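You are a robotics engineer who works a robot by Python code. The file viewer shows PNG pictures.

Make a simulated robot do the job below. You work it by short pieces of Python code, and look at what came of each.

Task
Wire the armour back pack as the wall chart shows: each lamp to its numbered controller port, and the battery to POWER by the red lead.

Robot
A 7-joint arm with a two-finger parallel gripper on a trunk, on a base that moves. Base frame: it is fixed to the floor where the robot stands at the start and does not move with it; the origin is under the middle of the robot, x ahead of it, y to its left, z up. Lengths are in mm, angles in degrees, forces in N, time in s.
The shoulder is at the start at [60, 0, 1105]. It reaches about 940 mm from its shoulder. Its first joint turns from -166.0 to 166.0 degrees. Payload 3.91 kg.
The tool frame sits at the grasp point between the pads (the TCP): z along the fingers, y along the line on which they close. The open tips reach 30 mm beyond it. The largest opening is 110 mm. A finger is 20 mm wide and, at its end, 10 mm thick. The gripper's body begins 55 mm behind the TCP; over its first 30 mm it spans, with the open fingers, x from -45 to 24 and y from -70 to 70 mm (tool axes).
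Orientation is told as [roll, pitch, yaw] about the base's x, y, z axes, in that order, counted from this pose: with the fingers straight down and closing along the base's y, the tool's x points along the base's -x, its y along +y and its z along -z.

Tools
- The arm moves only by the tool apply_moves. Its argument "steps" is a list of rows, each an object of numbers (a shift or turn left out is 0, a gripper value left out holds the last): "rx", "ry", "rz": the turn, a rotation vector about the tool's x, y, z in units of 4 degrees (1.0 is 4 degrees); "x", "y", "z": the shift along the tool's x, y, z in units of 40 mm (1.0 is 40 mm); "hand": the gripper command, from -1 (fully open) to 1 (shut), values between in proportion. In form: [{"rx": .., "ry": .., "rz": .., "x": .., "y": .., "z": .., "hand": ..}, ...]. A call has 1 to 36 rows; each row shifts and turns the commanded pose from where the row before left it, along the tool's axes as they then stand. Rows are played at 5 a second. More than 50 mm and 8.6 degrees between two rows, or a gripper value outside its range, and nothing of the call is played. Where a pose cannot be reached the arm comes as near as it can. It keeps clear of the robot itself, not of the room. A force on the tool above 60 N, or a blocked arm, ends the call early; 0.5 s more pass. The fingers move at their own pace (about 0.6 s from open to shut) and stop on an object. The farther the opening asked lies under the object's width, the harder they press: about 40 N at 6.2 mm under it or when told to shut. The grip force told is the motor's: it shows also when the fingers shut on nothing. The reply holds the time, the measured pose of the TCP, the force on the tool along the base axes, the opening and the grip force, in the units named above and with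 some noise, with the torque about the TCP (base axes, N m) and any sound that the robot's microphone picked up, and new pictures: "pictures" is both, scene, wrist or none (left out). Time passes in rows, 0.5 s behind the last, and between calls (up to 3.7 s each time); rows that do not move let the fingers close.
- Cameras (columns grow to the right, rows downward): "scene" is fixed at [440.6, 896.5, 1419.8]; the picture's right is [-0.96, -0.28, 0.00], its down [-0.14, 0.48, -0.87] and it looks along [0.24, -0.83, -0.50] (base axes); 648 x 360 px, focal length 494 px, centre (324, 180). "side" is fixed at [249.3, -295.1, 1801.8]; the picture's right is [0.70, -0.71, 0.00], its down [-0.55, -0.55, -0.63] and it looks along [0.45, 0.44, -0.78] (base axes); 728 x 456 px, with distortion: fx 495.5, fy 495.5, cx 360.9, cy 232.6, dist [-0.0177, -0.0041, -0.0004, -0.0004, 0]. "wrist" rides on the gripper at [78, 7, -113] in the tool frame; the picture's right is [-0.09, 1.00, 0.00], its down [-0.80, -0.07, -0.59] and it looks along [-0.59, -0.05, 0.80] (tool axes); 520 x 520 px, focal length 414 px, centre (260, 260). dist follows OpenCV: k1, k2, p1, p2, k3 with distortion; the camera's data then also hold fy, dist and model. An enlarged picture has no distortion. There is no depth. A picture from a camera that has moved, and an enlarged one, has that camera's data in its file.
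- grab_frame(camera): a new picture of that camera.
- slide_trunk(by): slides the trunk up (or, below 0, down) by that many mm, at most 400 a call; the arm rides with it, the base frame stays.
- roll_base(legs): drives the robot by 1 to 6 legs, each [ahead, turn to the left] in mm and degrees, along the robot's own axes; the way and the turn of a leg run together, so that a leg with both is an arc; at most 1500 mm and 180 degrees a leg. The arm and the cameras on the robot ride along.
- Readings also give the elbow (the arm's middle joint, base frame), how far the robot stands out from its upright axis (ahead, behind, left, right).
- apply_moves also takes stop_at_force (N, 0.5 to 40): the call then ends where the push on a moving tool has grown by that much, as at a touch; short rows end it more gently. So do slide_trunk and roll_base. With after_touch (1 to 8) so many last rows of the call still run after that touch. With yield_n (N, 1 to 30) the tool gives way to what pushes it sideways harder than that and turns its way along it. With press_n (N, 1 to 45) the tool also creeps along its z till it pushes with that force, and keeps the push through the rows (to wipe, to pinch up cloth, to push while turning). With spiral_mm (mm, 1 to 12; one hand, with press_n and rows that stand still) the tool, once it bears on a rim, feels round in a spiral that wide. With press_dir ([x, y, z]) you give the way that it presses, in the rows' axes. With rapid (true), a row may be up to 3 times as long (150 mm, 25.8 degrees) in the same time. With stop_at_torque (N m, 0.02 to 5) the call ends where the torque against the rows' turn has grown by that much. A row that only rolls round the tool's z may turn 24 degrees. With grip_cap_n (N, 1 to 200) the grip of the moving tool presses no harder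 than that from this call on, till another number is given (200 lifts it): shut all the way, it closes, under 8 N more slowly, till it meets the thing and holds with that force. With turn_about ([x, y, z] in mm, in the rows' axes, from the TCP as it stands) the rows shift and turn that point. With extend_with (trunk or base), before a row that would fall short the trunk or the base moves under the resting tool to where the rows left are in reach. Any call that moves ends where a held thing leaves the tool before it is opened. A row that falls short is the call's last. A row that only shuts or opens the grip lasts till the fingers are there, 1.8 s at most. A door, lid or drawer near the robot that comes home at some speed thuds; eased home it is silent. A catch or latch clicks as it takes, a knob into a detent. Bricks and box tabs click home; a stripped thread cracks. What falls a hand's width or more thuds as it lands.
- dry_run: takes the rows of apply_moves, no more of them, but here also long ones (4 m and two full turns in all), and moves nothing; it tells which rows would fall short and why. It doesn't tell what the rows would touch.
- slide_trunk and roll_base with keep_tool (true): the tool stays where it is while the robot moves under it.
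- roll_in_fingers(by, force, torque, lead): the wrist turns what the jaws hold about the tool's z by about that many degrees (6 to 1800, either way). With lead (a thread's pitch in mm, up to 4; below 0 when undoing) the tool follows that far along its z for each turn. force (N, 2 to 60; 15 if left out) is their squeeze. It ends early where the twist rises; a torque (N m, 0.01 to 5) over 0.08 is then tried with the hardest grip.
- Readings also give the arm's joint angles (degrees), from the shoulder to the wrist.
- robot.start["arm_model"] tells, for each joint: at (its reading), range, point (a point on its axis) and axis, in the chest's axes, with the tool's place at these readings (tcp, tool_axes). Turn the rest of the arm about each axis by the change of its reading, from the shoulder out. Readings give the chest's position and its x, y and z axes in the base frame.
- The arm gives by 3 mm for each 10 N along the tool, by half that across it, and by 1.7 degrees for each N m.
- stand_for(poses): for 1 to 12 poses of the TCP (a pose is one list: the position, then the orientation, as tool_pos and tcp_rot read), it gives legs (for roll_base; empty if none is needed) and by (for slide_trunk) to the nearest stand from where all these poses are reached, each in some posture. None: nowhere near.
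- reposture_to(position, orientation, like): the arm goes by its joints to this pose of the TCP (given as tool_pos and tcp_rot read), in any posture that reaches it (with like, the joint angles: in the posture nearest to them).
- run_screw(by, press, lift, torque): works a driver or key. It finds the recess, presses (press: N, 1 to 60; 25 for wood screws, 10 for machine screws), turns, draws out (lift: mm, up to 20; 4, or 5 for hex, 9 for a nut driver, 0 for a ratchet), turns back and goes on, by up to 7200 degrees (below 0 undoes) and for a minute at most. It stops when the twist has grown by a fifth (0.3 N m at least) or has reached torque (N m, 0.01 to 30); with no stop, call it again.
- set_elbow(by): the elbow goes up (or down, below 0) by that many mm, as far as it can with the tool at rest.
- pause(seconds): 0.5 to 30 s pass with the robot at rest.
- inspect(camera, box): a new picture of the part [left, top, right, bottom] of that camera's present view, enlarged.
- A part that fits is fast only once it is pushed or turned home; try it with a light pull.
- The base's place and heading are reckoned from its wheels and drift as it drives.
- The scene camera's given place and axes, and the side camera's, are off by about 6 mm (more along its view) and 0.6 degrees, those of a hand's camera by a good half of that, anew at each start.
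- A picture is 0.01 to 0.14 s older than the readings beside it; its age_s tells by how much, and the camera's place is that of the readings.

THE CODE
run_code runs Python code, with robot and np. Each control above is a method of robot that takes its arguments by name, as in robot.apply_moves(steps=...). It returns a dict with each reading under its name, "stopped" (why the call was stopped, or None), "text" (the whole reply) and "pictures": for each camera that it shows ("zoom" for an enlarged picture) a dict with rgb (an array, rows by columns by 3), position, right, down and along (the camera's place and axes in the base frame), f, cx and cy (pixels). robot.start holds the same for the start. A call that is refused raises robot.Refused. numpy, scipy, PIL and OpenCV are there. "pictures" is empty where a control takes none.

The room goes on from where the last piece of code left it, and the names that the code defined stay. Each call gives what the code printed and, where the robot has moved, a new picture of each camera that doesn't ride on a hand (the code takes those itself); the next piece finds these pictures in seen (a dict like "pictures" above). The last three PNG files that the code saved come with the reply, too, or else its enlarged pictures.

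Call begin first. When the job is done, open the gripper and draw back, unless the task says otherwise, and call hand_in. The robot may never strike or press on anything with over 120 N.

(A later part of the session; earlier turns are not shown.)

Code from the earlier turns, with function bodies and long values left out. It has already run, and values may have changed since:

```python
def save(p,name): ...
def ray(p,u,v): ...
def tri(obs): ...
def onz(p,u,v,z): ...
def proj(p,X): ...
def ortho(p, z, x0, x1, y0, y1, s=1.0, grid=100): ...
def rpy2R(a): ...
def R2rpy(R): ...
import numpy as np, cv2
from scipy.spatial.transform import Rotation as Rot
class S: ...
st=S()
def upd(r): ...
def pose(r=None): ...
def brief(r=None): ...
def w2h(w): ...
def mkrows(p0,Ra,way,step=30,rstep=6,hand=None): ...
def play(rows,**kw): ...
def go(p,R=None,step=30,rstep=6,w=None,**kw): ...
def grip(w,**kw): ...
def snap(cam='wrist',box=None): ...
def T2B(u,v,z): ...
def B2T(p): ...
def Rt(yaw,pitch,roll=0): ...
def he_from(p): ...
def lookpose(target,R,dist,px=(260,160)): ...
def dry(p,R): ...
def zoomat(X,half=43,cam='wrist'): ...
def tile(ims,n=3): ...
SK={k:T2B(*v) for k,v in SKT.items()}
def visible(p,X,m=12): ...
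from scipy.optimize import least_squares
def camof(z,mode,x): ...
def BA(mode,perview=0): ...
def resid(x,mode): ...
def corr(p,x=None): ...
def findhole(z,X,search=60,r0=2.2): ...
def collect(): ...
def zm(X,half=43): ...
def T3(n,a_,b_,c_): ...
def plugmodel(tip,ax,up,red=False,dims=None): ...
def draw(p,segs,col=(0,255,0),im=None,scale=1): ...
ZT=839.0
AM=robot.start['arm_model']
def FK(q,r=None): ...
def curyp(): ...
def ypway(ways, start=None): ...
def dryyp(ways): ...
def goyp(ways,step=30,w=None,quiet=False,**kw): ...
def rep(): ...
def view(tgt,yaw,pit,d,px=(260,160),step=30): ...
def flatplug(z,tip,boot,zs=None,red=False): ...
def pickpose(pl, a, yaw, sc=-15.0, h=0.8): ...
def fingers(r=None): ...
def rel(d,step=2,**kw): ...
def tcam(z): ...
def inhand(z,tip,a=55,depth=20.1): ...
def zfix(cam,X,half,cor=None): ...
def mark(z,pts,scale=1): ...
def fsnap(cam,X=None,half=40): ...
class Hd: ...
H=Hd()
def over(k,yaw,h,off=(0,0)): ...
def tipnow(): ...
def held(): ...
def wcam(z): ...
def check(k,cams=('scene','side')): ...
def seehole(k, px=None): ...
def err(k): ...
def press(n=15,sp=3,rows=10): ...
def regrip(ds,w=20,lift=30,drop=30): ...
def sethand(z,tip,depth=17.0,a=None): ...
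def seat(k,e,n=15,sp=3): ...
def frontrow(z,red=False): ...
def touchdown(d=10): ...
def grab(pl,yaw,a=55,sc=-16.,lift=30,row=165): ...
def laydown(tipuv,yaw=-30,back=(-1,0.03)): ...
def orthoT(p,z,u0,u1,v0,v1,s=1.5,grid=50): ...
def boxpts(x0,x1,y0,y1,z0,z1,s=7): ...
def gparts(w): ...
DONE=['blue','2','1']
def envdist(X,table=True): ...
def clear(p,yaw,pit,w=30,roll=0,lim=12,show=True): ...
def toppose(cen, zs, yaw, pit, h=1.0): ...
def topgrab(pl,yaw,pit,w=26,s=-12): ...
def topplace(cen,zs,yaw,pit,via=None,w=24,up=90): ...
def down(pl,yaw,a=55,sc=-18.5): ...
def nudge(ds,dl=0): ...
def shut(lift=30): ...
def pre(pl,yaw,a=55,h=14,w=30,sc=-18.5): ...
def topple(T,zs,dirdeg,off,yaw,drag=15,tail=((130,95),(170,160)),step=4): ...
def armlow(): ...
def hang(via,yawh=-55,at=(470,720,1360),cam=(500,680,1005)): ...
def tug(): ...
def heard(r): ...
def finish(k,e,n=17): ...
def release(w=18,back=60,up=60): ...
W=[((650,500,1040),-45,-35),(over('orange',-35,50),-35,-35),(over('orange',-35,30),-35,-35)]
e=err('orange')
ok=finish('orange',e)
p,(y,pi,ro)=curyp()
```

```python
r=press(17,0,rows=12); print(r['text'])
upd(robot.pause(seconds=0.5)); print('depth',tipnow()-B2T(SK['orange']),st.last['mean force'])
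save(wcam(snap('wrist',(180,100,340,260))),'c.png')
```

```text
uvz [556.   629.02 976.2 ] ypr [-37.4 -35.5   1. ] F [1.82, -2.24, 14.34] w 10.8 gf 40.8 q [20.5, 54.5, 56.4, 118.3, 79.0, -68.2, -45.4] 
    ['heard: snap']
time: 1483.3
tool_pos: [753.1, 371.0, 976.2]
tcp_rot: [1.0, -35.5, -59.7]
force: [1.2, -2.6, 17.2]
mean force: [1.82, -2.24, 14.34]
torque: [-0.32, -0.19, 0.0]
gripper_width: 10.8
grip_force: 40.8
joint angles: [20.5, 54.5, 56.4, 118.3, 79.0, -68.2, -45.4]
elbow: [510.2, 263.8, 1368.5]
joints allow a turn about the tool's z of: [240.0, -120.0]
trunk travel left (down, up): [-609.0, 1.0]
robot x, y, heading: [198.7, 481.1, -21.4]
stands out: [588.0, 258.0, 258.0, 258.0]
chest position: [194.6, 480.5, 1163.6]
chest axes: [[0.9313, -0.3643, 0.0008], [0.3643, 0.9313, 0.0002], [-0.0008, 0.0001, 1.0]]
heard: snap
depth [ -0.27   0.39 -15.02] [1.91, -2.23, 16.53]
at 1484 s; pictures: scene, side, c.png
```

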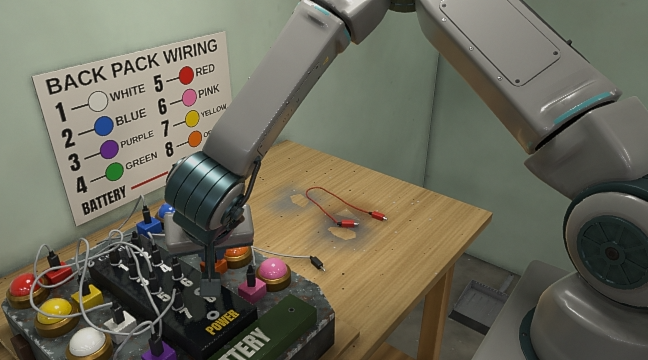

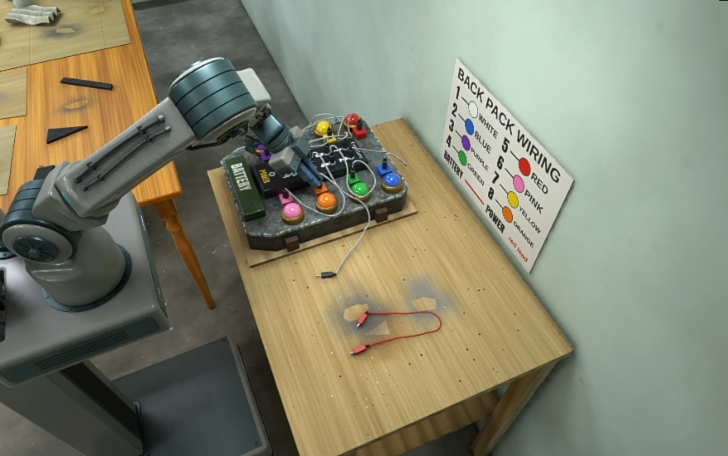

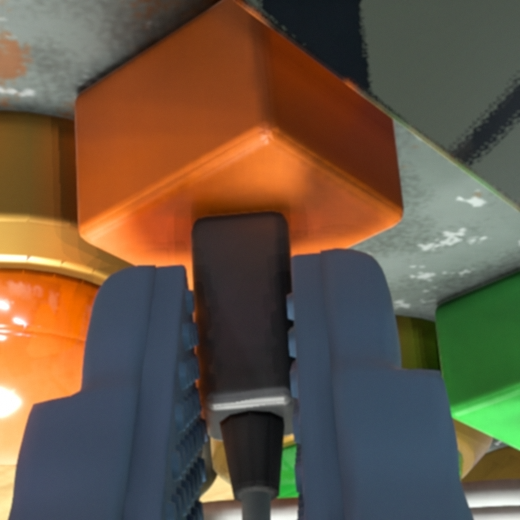

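```python
DONE.append('orange'); release()
sd=fsnap('side',T2B(520,440,ZT),60); sc_=fsnap('scene',T2B(520,440,ZT),60)
tile([sd,sc_],2).save('a.png')
```

```text
uvz [ 528.4   648.08 1079.2 ] ypr [-37.4 -34.5   1. ] F [0.4, -0.2, 0.6] w 17.7 gf 0.0 q [25.6, 42.3, 68.1, 119.9, 94.7, -70.0, -53.7] 
at 1488 s; pictures: scene, side, a.png
```

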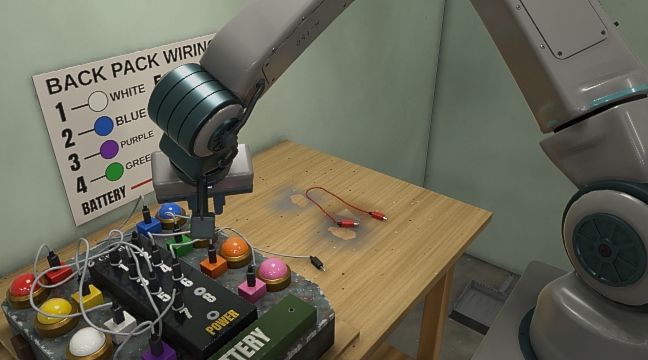

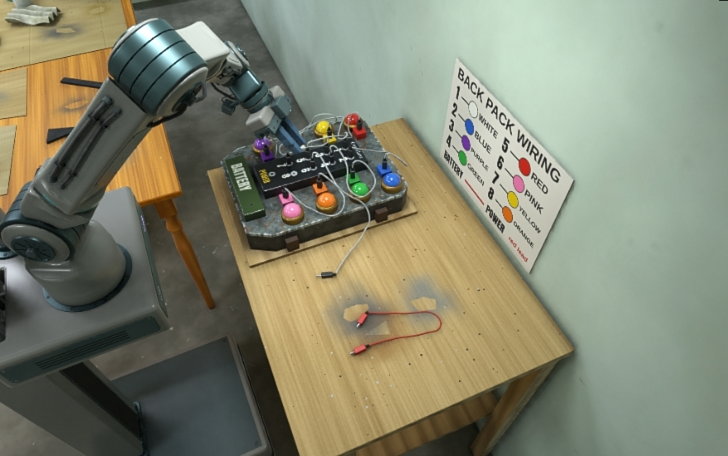

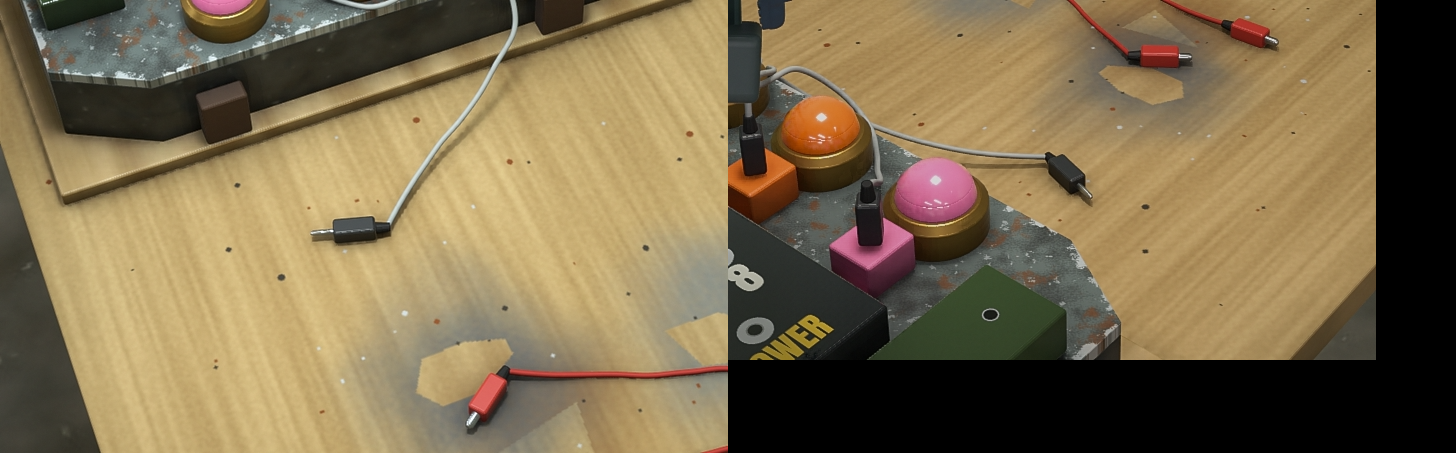

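```python
pl=flatplug(sd,(311,235),(392,228))
yaw=pl['phi']-180 if pl['phi']>0 else pl['phi']+180
g=pickpose(pl,55,yaw,-18.5); print(g,yaw); clear(g,yaw,55,26)
print(dryyp([((530,520,1100),-30,-20),((510,440,1050),yaw,20),(g+[0,0,70],yaw,55),(g,yaw,55)]))
```

```text
front [500.26 438.62 845.  ] phi 162.3 len 49.7
[535.82 427.24 865.2 ] -17.741206600077817
clear []
every row is in reach
at 1488 s; pictures: scene, side
```

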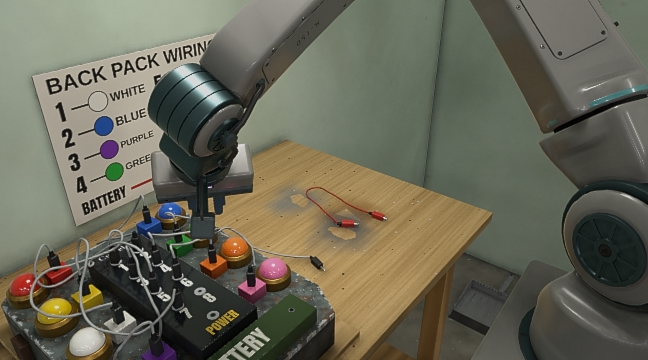

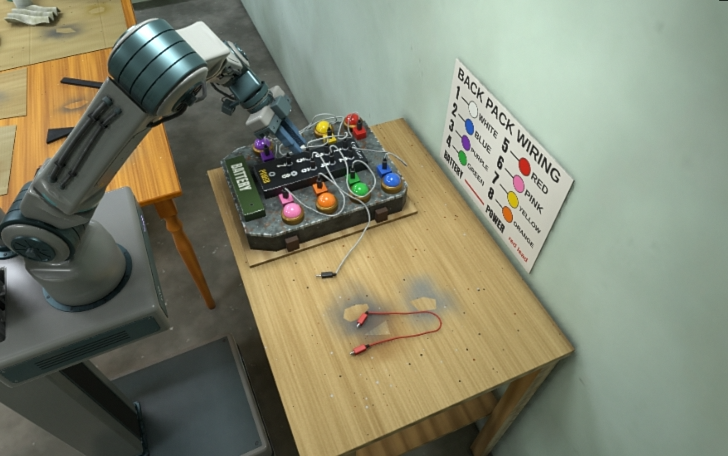

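```python
goyp([((530,520,1100),-30,-20),((520,430,1050),yaw,20)],step=20,w=26); print(armlow())
goyp([(g+[0,0,90],yaw,55)],step=20); print(armlow())
upd(robot.pause(seconds=0.6))
z=zm(pl['front'],50); tile([z,corr(snap())],2).save('a.png')
```

```text
uvz [ 520.48  429.95 1048.3 ] ypr [-17.5  20.1   0.4] F [-0.5, 0.6, 0.7] w 25.5 gf 0.1 q [57.5, 64.6, 76.0, 96.0, 130.3, -87.8, -131.9] 
arm clear 261 lamp elbow [ 280.29  250.77 1318.52]
261.45380328256437
uvz [534.49 428.46 955.7 ] ypr [-17.9  55.3  -0.2] F [-1.1, 0.5, -0.2] w 25.5 gf 0.0 q [41.5, 84.3, 64.2, 64.6, 140.3, -114.4, -141.2] 
arm clear 156 lamp elbow [ 368.99  298.97 1185.17]
156.41618657524592
at 1494 s; pictures: scene, side, a.png
```

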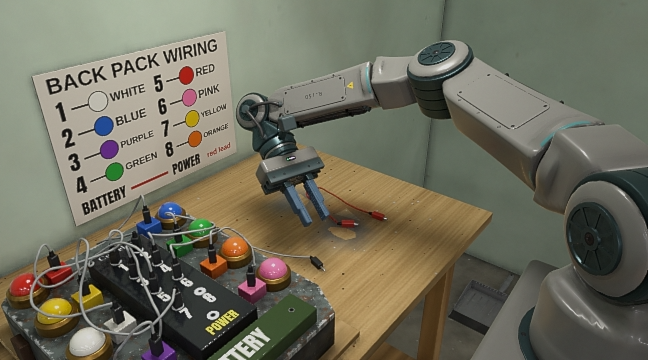

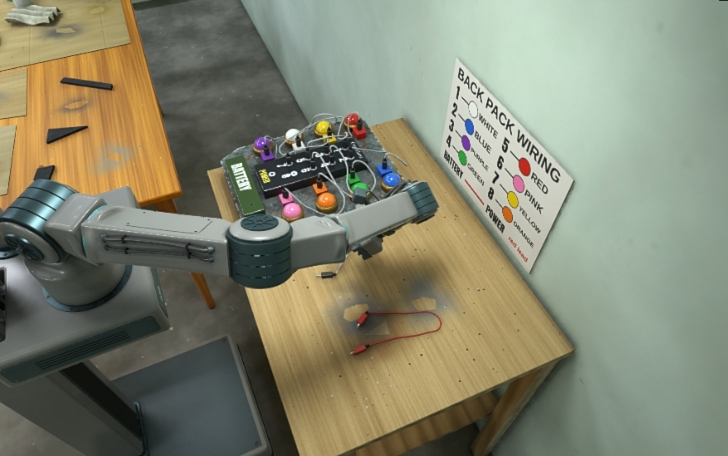

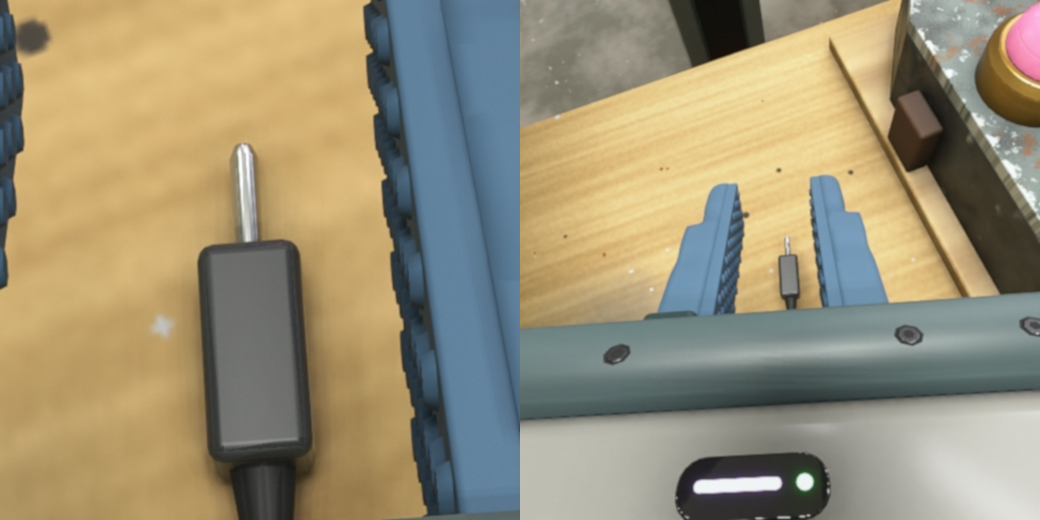

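```python
pl=flatplug(z,(244,143),(267,543)); yaw=pl['phi']-180
print(dryyp([(pickpose(pl,55,yaw,-19)+[0,0,-3],yaw,55)]))
z=pre(pl,yaw,w=26,sc=-19)
```

```text
front [498.79 438.01 845.  ] phi 161.8 len 48.9
every row is in reach
clear []
uvz [535.85 425.67 879.3 ] ypr [-17.8  54.9   0.5] F [-0.3, -0.2, -0.5] w 25.5 gf 0.1 q [39.3, 91.3, 61.5, 58.9, 135.6, -110.9, -145.4]
at 1498 s; pictures: scene, side, b.png
```

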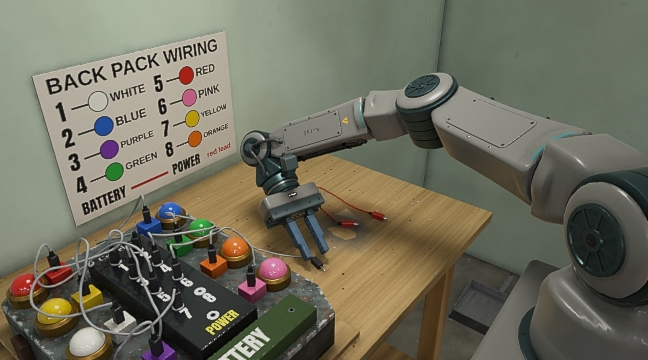

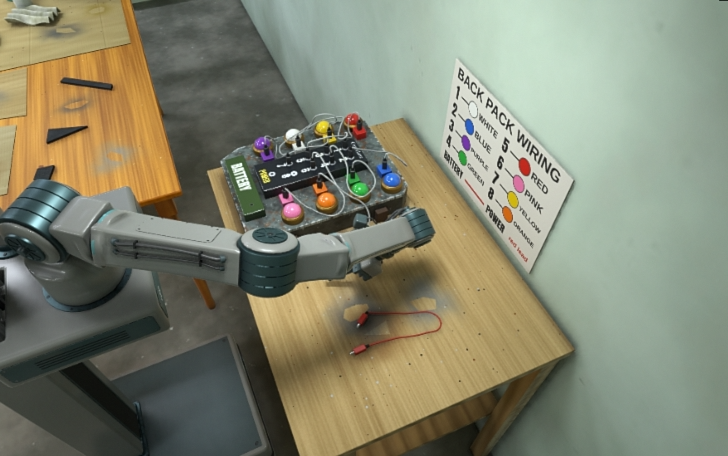

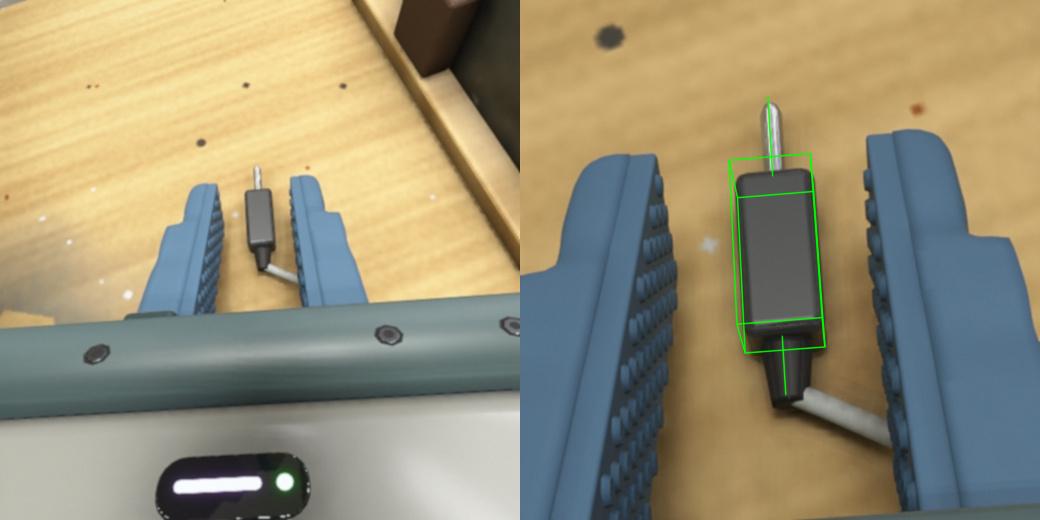

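```python
z1=grab(pl,yaw,sc=-18.5)
```

```text
touch [-1.83  0.83 -0.2 ]
front (np.int32(185), np.float64(252.07392580731252), np.int32(202))
front (np.int32(169), np.float64(250.125145126795), np.int32(175))
uvz [535.95 427.01 895.9 ] ypr [-18.8  54.7  -0.7] F [0.07, -0.36, -0.48] w 10.7 gf 40.1 q [39.6, 89.9, 62.0, 60.1, 136.2, -111.7, -144.1] 
(np.int32(167), np.float64(244.3966864952559), np.int32(236))
at 1505 s; pictures: scene, side, a.png
```

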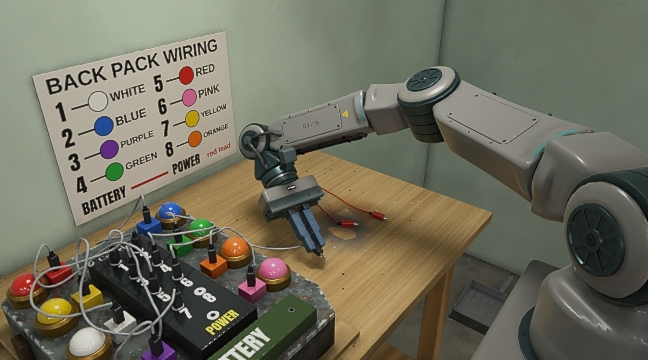

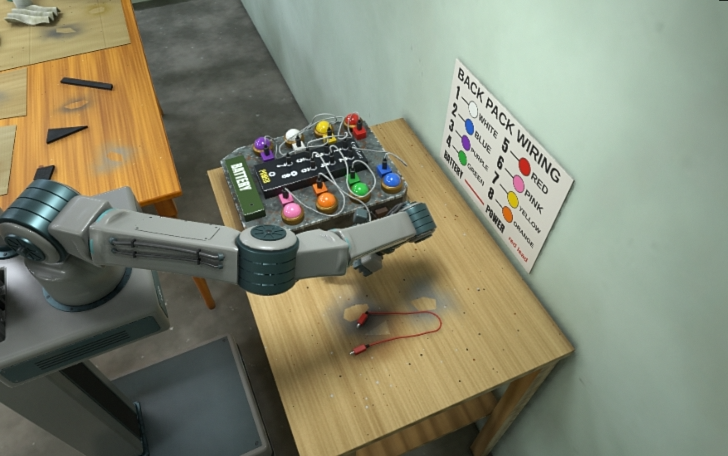

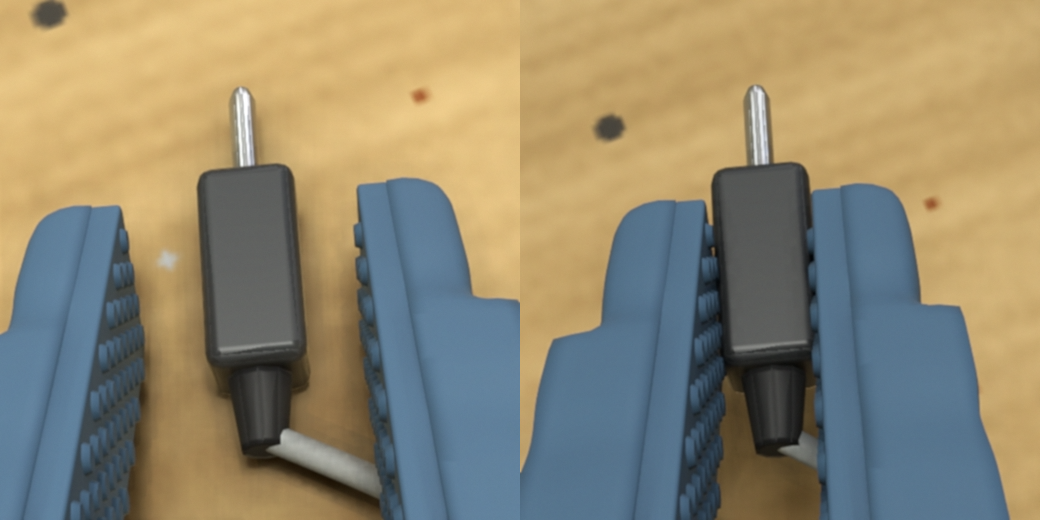

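```python
sethand(z1,(236,84))
W=[((545,440,960),-18,55),((560,470,1040),-18,10),((550,500,1075),-18,-35)]
W2=[((530,600,1075),-18,-35),(over('8',-18,55),-18,-35),(over('8',-18,30),-18,-35)]
print(dryyp(W+W2+[(over('8',-18,-16),-18,-35)])); clear(over('8',-18,-14),-18,-35,18)
goyp(W,step=14); print(armlow())
tile([fsnap('side',T2B(560,560,950),110),fsnap('scene',T2B(560,560,980),110)],2).save('a.png')
```

```text
H.t [15.13 -0.24 51.24]
every row is in reach
clear [(4.4, 'finger', 'plug7'), (6.6, 'tip', 'ctrl'), (9.1, 'tip', 'plug7')]
uvz [ 549.45  498.47 1075.3 ] ypr [-18.  -34.9   0.4] F [-0.2, 0.0, -0.9] w 10.8 gf 40.1 q [57.8, 43.5, 75.0, 128.2, 80.2, -50.4, -80.7] 
arm clear 221 plugpink elbow [ 236.1   315.21 1432.66]
220.83181690642186
at 1510 s; pictures: scene, side, a.png
```

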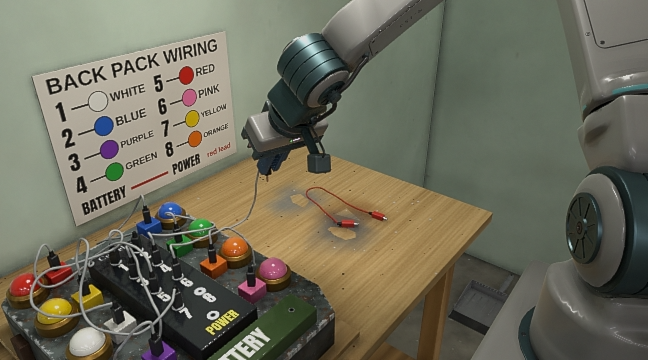

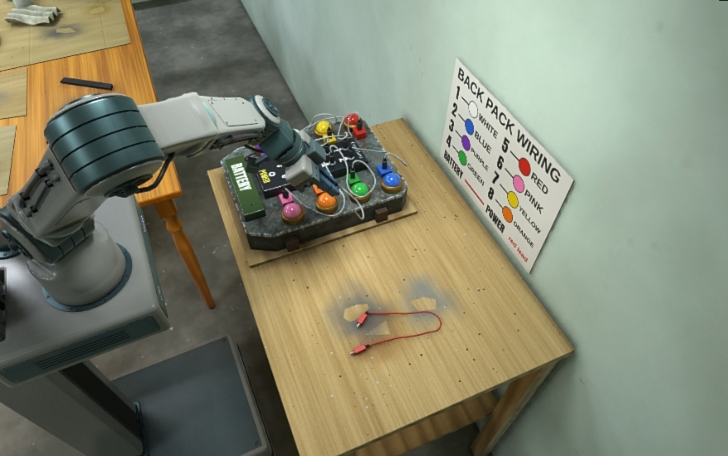

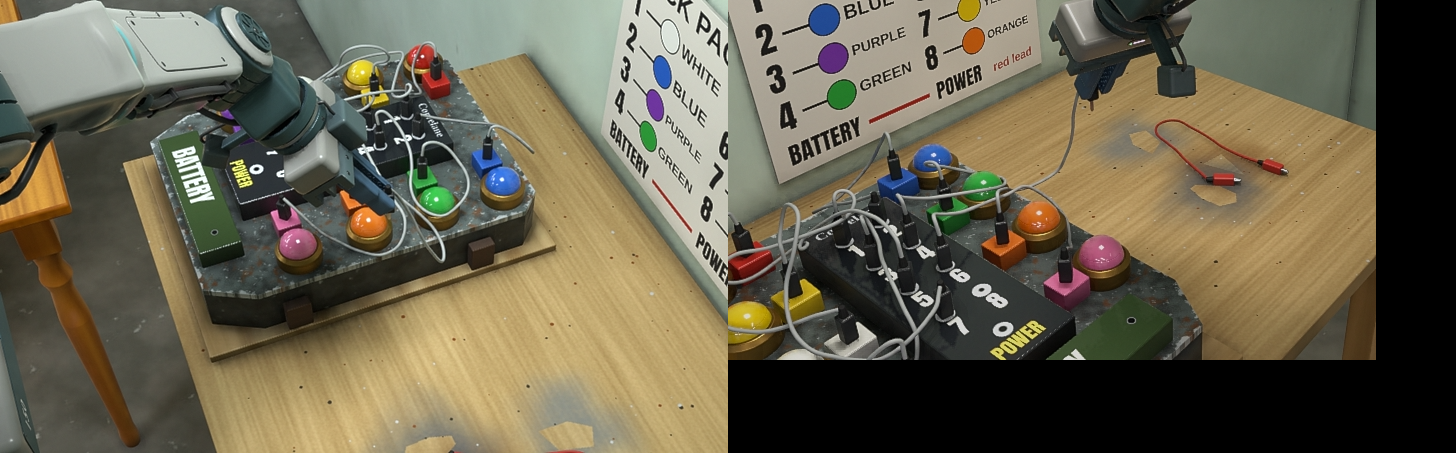

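```python
for y_ in (-40,-25,-10,0,10,20,35,50):
    print(y_,clear(over('8',y_,-14),y_,-35,18,show=False)[:3])
```

```text
-40 [(-2.7, 'finger', 'plug7'), (2.6, 'tip', 'plug7'), (6.6, 'tip', 'ctrl')]
-25 [(2.6, 'finger', 'plug7'), (6.6, 'tip', 'ctrl'), (7.4, 'tip', 'plug7')]
-10 [(6.4, 'finger', 'plug7'), (6.6, 'tip', 'ctrl'), (10.3, 'tip', 'plug7')]
0 [(6.6, 'tip', 'ctrl'), (9.1, 'finger', 'plug7'), (10.8, 'tip', 'plug7')]
10 [(6.6, 'tip', 'ctrl'), (10.1, 'tip', 'plug7')]
20 [(6.6, 'tip', 'ctrl'), (9.1, 'tip', 'plug7')]
35 [(6.6, 'tip', 'ctrl'), (10.1, 'tip', 'plug7')]
50 [(6.6, 'tip', 'ctrl')]
at 1510 s; pictures: none, as the robot has not moved
```

```python
y8=0
W2=[((530,600,1075),-10,-35),(over('8',y8,55),y8,-35),(over('8',y8,30),y8,-35)]
t=dryyp(W2+[(over('8',y8,-17),y8,-35)]); print(t)
if 'every row' in t:
    goyp(W2,step=10,stop_at_force=4); goyp([(over('8',y8,5),y8,-35)],step=8,stop_at_force=4); print(armlow())
    e=err('8'); check('8')
```

```text
every row is in reach
uvz [ 510.1   681.64 1024.1 ] ypr [  0.  -34.8  -0.2] F [0.7, 0.6, 0.1] w 10.8 gf 40.4 q [31.2, 50.2, 70.5, 130.9, 71.1, -57.6, -69.4] 
uvz [ 510.06  679.89 1003.5 ] ypr [ -0.2 -35.2   0.1] F [-0.1, -0.9, 0.5] w 10.8 gf 39.9 q [29.7, 52.6, 67.5, 131.6, 66.2, -58.1, -65.9] 
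arm clear 159 plugpink elbow [ 347.98  401.41 1382.57]
159.41901297414427
tip-hole [ 0.49 -0.11  7.35] (reading [ 0.21 -0.35  6.99] ) [ 65.4  253.08 253.4    2.32]
tip-socket [ 0.31 -0.31  6.99] F [-0.24, 0.03, -0.29]
at 1521 s; pictures: scene, side, a.png
```

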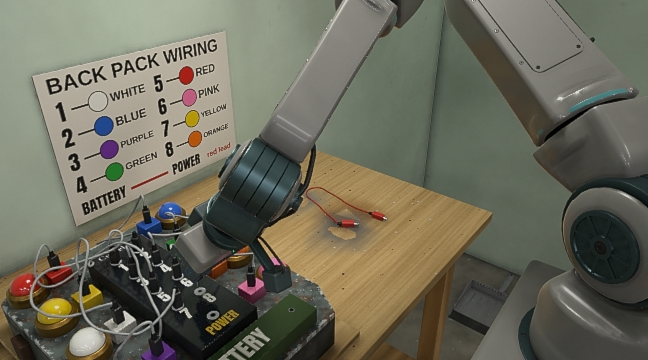

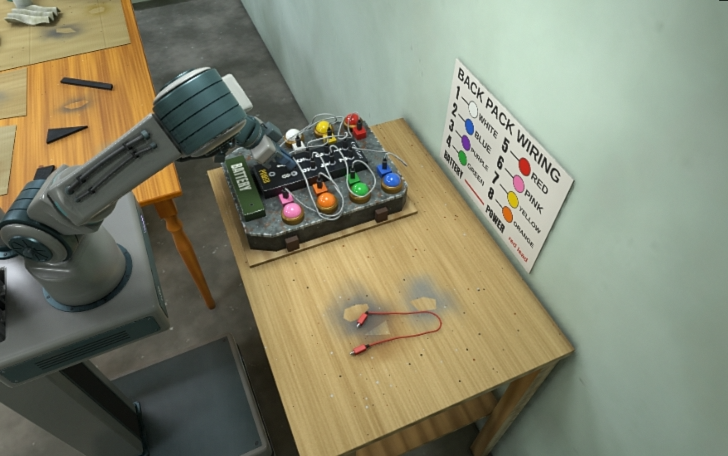

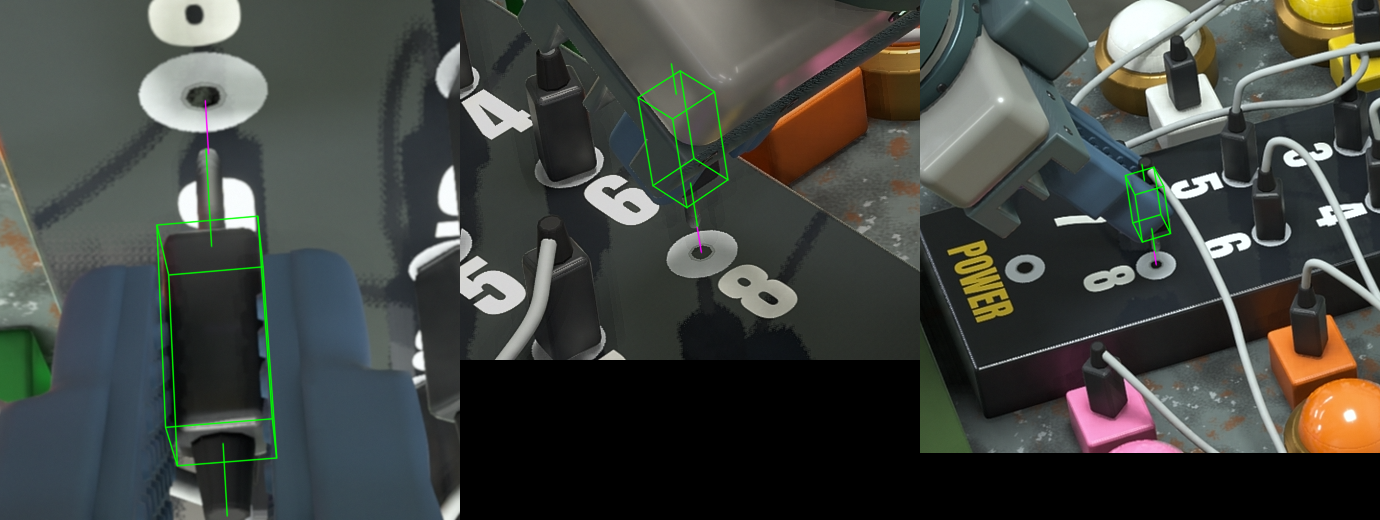

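```python
ok=finish('8',e); print(ok,DONE)
```

```text
tip-hole [0.08 0.14 1.93] (reading [0.   0.43 1.79] ) [ 67.63 266.11 258.34   2.22]
uvz [507.08 680.3  980.9 ] ypr [  0.2 -37.3  -0.7] F [-0.77, -0.28, 5.73] w 10.8 gf 40.3 q [26.8, 54.9, 63.8, 132.6, 59.8, -60.9, -60.6] STOP:stopped in row 10: it sank and bears again, or is held from two sides; the commanded pose is now the measured one
    ['the tool went since the first touch: [-1.1, 1.1, -9.7]', 'heard: snap', 'stopped in row 10: it sank and bears again, or is held from two sides; the commanded pose is now the measured one']
depth [ -0.65  -0.61 -15.27] F [-1.66, -0.96, 3.68] SNAP
uvz [ 468.88  680.95 1088.4 ] ypr [  0.1 -37.2  -0.7] F [-0.6, -1.2, 0.3] w 17.6 gf 0.1 q [38.0, 39.4, 81.5, 136.5, 80.3, -56.4, -69.4] 
True ['blue', '2', '1', 'white', '3', 'purple', '5', 'red', 'yellow', '7', 'green', '4', '6', 'pink', 'orange', '8']
at 1531 s; pictures: scene, side, c.png
```

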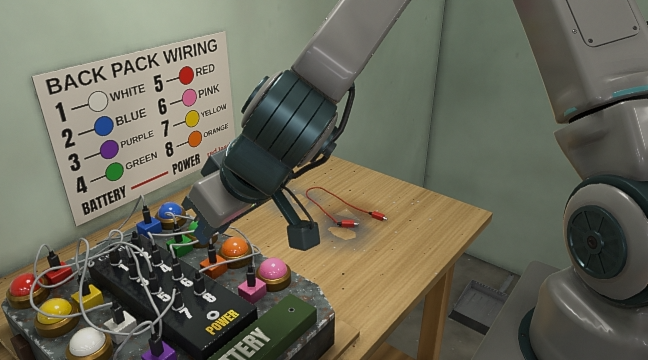

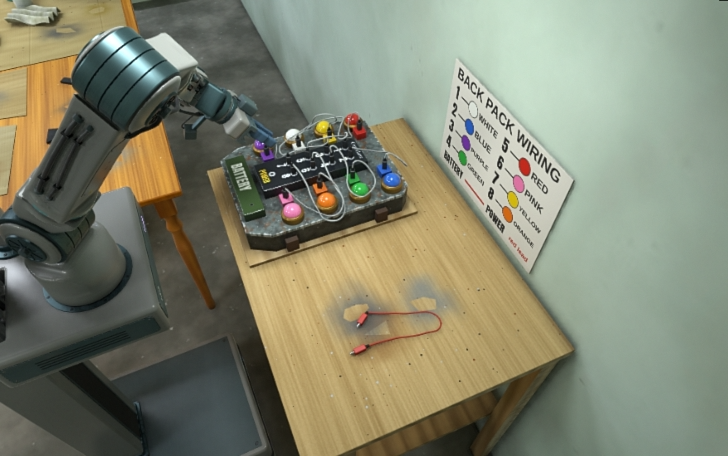

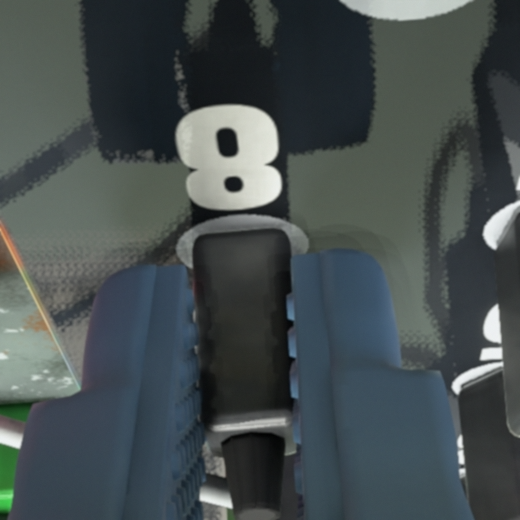

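```python
goyp([((480,560,1110),0,-25),((500,400,1080),10,10)],step=20,w=26)
sd=fsnap('side',T2B(500,280,ZT),45); sc_=fsnap('scene',T2B(500,280,ZT),45)
tile([sd,sc_],2).save('a.png')
```

```text
uvz [ 502.98  400.41 1079.3 ] ypr [10.1  9.9 -0. ] F [0.1, -0.3, -0.2] w 25.9 gf 0.0 q [64.9, 58.6, 81.0, 104.5, 123.2, -84.1, -156.8]
at 1536 s; pictures: scene, side, a.png
```

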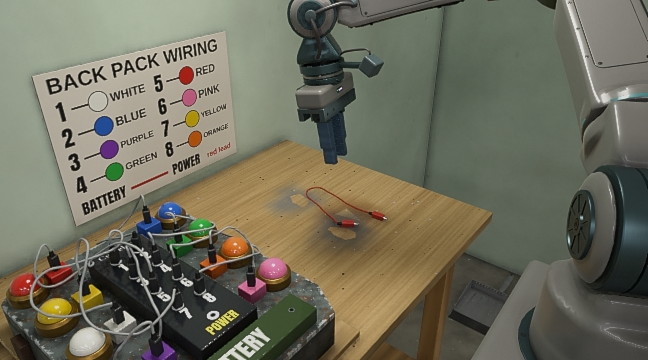

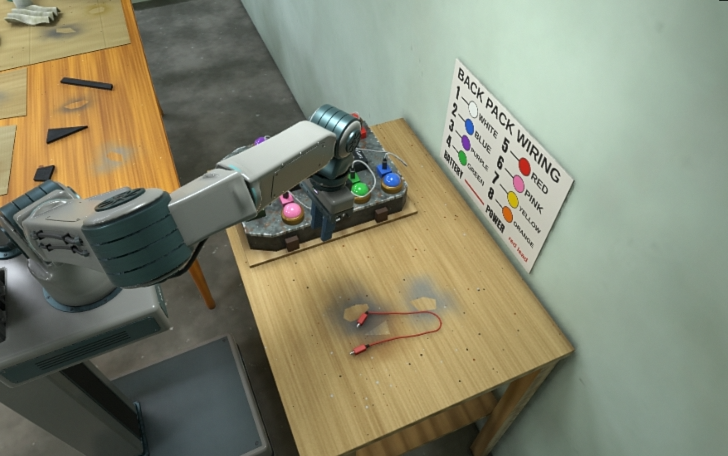

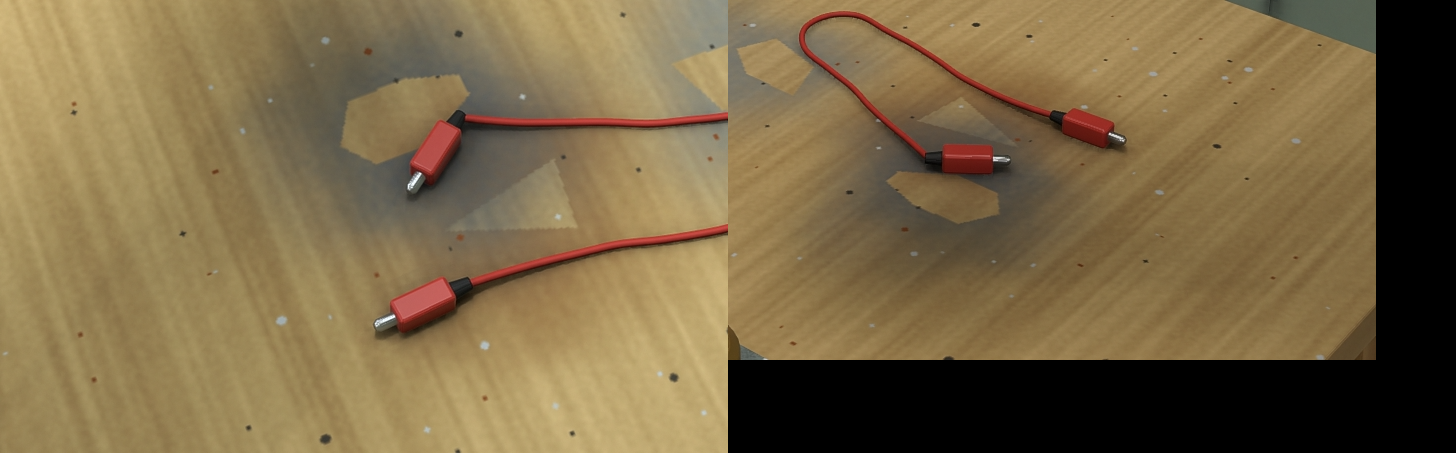

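```python
pl=flatplug(sd,(374,328),(472,283),red=True); pl2=flatplug(sd,(410,195),(463,112),red=True)
yaw=pl['phi']-180 if pl['phi']>0 else pl['phi']+180
g=pickpose(pl,55,yaw,-18.5); print(g,yaw); clear(g,yaw,55,26)
print(dryyp([(g+[0,0,150],yaw,30),(g+[0,0,70],yaw,55),(g,yaw,55)]))
for j in robot.start['arm_model']['joints'] if isinstance(robot.start['arm_model'],dict) and 'joints' in robot.start['arm_model'] else []: print(j['range'])
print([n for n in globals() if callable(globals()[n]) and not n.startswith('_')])
```

```text
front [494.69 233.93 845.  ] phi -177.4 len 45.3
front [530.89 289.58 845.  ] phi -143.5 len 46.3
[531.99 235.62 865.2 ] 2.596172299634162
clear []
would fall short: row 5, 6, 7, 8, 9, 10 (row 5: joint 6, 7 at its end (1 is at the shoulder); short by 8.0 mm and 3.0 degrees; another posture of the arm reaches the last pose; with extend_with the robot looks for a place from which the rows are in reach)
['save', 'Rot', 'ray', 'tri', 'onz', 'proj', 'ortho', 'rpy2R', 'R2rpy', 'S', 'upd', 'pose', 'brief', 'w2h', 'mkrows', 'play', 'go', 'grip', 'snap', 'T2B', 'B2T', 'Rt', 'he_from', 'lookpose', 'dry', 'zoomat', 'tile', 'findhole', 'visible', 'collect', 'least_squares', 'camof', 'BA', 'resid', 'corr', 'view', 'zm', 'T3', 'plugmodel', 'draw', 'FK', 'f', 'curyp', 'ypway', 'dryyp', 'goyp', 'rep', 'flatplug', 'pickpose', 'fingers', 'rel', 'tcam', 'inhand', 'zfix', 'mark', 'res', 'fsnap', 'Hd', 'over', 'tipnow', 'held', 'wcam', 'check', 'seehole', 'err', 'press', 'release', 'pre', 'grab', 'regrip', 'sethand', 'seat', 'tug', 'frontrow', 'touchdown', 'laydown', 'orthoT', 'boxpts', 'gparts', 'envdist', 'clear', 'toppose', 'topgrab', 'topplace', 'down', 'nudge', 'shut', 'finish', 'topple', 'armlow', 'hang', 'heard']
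at 1536 s; pictures: scene, side
```

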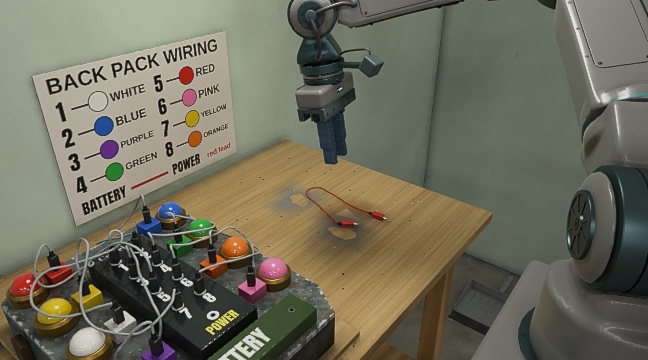

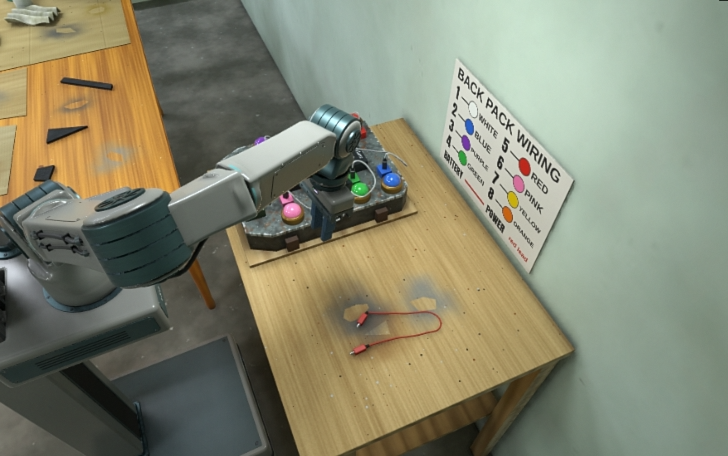

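```python
RG=np.array(AM['range'])
def ik(uvz,yaw,pit,q0,wq=0.02,margin=3):
    P=T2B(*uvz); R=Rt(yaw,pit); q0=np.array(q0,float)
    def f_(q):
        p,Rq,_=FK(q); return np.r_[p-P,np.degrees(Rot.from_matrix(Rq.T@R).as_rotvec())*5,wq*(q-q0)]
    s=least_squares(f_,np.clip(q0,RG[:,0]+margin+.1,RG[:,1]-margin-.1),bounds=(RG[:,0]+margin,RG[:,1]-margin)); return s.x,np.linalg.norm(s.fun[:6])
q=np.array(st.last['joint angles']); print(q)
qu=q.copy(); qu[4]-=180; qu[5]*=-1; qu[6]+=180; print(qu)
for name,q0 in (('unflip',qu),('mirror',[-10,60,-60,80,30,100,0]),('straight',[20,60,0,60,0,100,0])):
    for tgt in ((g+[0,0,90],yaw,55),(g,yaw,55)):
        qq,er=ik(*tgt,q0); print(name,qq.round(),round(er,2),B2T(FK(qq)[2][3]).round())
for at in (((560,330,1150),-10,-30),((600,330,1150),-30,-45),((620,380,1200),-20,-60)):
    qq,er=ik(*at,q); print(at,qq.round(),round(er,2))
    q2=qq.copy(); q2[4]-=180; q2[5]*=-1; q2[6]+=180
    pts=np.array([B2T(FK(qq+(q2-qq)*s)[0]) for s in np.linspace(0,1,11)]); print(pts.min(0).round(),pts.max(0).round())
```

```text
[  64.9   58.6   81.   104.5  123.2  -84.1 -156.8]
[ 64.9  58.6  81.  104.5 -56.8  84.1  23.2]
unflip [ 28.  76.  11.  45. -31. 112. -20.] 0.11 [ 397.  353. 1216.]
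unflip [ 30.  89.  20.  34. -40. 112. -18.] 0.13 [ 398.  348. 1131.]
mirror [  8.  83. -49.  45.  17. 109. -44.] 0.01 [ 432.  445. 1181.]
mirror [ 12.  94. -50.  33.  22. 109. -39.] 0.02 [ 424.  422. 1109.]
straight [ 22.  76.  -5.  45. -18. 109. -26.] 0.01 [ 409.  379. 1217.]
straight [ 22.  88.  -7.  33. -16. 108. -25.] 0.02 [ 411.  377. 1134.]
((560, 330, 1150), -10, -30) [  83.   57.   93.  113.  100.  -57. -134.] 0.01
[ 560.  322. 1150.] [ 656.  468. 1295.]
((600, 330, 1150), -30, -45) [ 75.  64.  93. 116.  70. -70. -98.] 0.01
[ 588.  330. 1128.] [ 675.  542. 1288.]
((620, 380, 1200), -20, -60) [  73.   72.  102.  121.   53.  -74. -100.] 0.01
[ 569.  380. 1170.] [ 656.  602. 1342.]
at 1536 s; pictures: none, as the robot has not moved
```

```python
A_=((520,320,1150),-10,-20)
qa,er=ik(*A_,q); print(qa.round(),er)
qb,er=ik(*A_,[30,30,5,100,-20,30,-20]); print(qb.round(),er)
for s in np.linspace(0,1,9):
    p_,R_,J=FK(qa+(qb-qa)*s); print(B2T(p_).round(),B2T(J[3]).round(),B2T(J[5]).round())
print(dryyp([A_]))
```

```text
[  86.   55.   93.  112.  112.  -64. -141.] 0.005684916144123314
[ 36.  15.  11. 112.   4.  34. -18.] 0.004558892178690884
[ 520.  320. 1150.] [ 121.  215. 1382.] [ 451.  332. 1343.]
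[ 571.  309. 1135.] [ 151.  240. 1403.] [ 472.  349. 1310.]
[ 612.  309. 1131.] [ 174.  268. 1423.] [ 485.  360. 1284.]
[ 639.  321. 1134.] [ 191.  299. 1442.] [ 490.  364. 1268.]
[ 650.  339. 1136.] [ 201.  331. 1460.] [ 491.  363. 1263.]
[ 643.  355. 1135.] [ 204.  363. 1477.] [ 488.  358. 1269.]
[ 617.  360. 1133.] [ 199.  395. 1493.] [ 480.  350. 1285.]
[ 575.  348. 1136.] [ 188.  424. 1507.] [ 468.  341. 1311.]
[ 520.  320. 1150.] [ 170.  450. 1519.] [ 451.  332. 1343.]
every row is in reach
at 1536 s; pictures: scene, side
```

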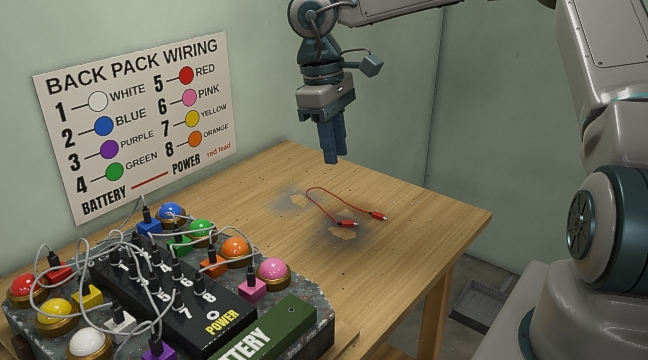

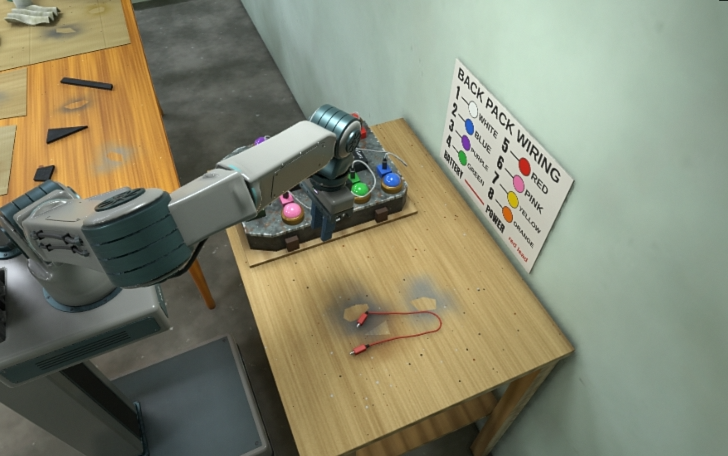

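```python
goyp([A_],step=20)
p_,R_=pose()
r=upd(robot.reposture_to(position=[float(x) for x in p_],orientation=[float(x) for x in st.last['tcp_rot']],like=[float(x) for x in qb])); rep()
print(dryyp([(g+[0,0,150],yaw,30),(g+[0,0,90],yaw,55),(g-[0,0,3],yaw,55)]))
```

```text
uvz [ 521.19  319.9  1150.8 ] ypr [-10.1 -19.8  -0. ] F [-1.0, 0.4, -0.3] w 25.9 gf 0.1 q [86.2, 52.5, 91.5, 111.7, 113.8, -61.9, -142.7] 
uvz [ 521.85  320.92 1151.3 ] ypr [-10.3 -19.7  -0. ] F [-0.1, -0.2, 0.2] w 25.9 gf 0.0 q [34.3, 14.8, 9.2, 111.6, 4.3, 34.7, -17.7] 
every row is in reach
at 1542 s; pictures: scene, side
```

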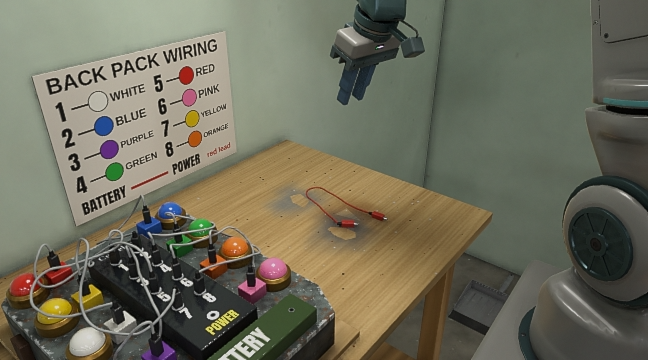

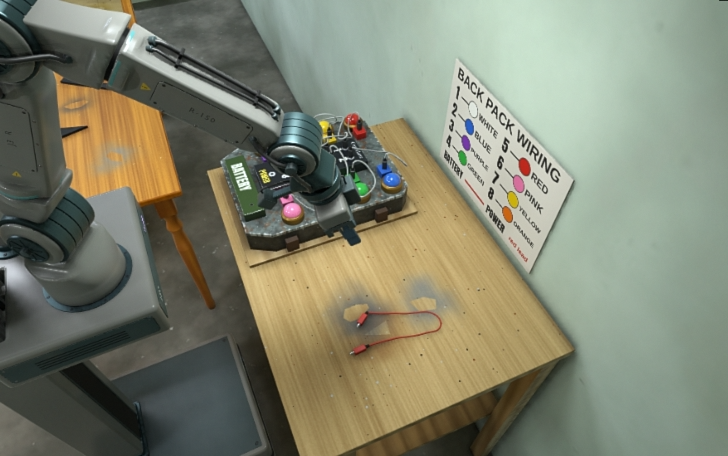

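```python
goyp([(g+[0,0,150],yaw,30),(g+[0,0,70],yaw,55)],step=20); armlow()
upd(robot.pause(seconds=0.6))
z=zm(pl['front']-pl['ax']*12,55); tile([z,corr(snap())],2).save('a.png')
```

```text
uvz [533.16 233.8  933.7 ] ypr [ 2.6 54.8 -0.1] F [0.0, 1.3, 0.0] w 25.9 gf 0.1 q [23.7, 78.6, -1.9, 42.7, -20.9, 108.9, -24.1] 
arm clear 147 table elbow [ 409.42  371.79 1200.  ]
at 1545 s; pictures: scene, side, a.png
```

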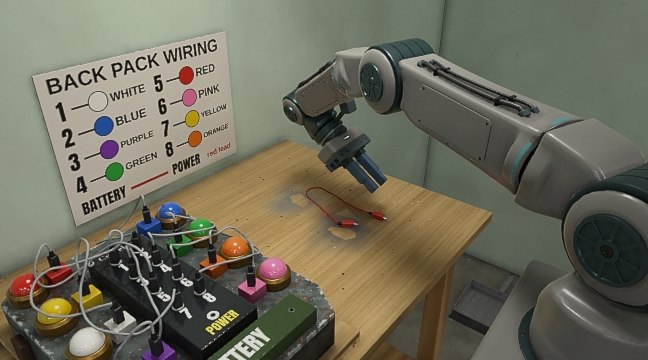

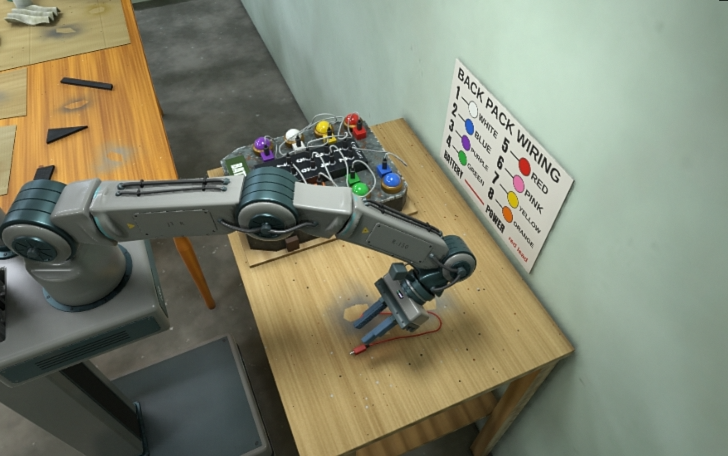

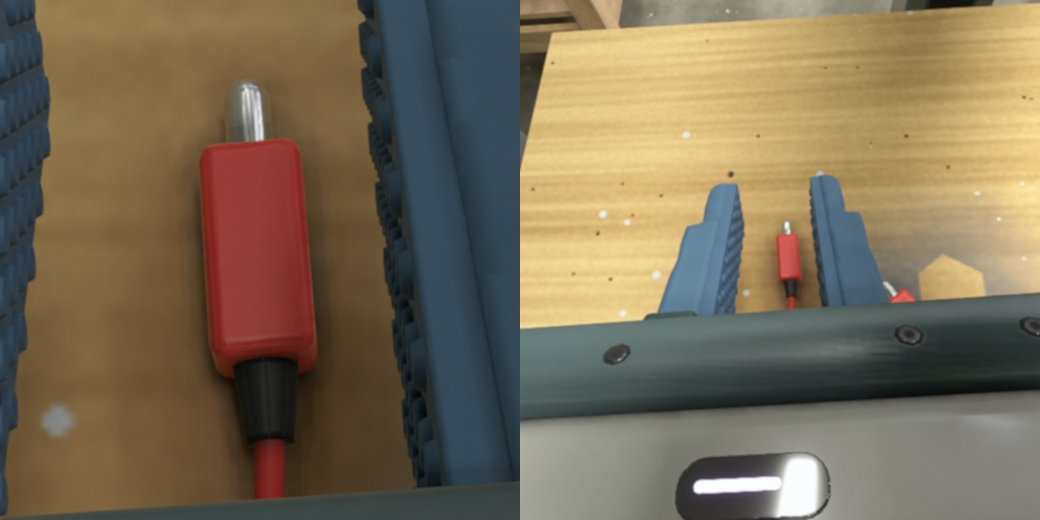

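```python
pl=flatplug(z,(246,80),(270,442),red=True); yaw=pl['phi']-180 if pl['phi']>0 else pl['phi']+180
z=pre(pl,yaw,w=26,sc=-19)
```

```text
front [493.37 233.82 845.  ] phi -177.4 len 45.2
clear []
uvz [530.72 237.12 879.2 ] ypr [ 2.5 54.7 -0.2] F [-0.1, -0.5, -0.3] w 25.9 gf 0.1 q [23.6, 85.4, -2.0, 37.3, -20.4, 107.5, -23.3]
at 1549 s; pictures: scene, side, b.png
```

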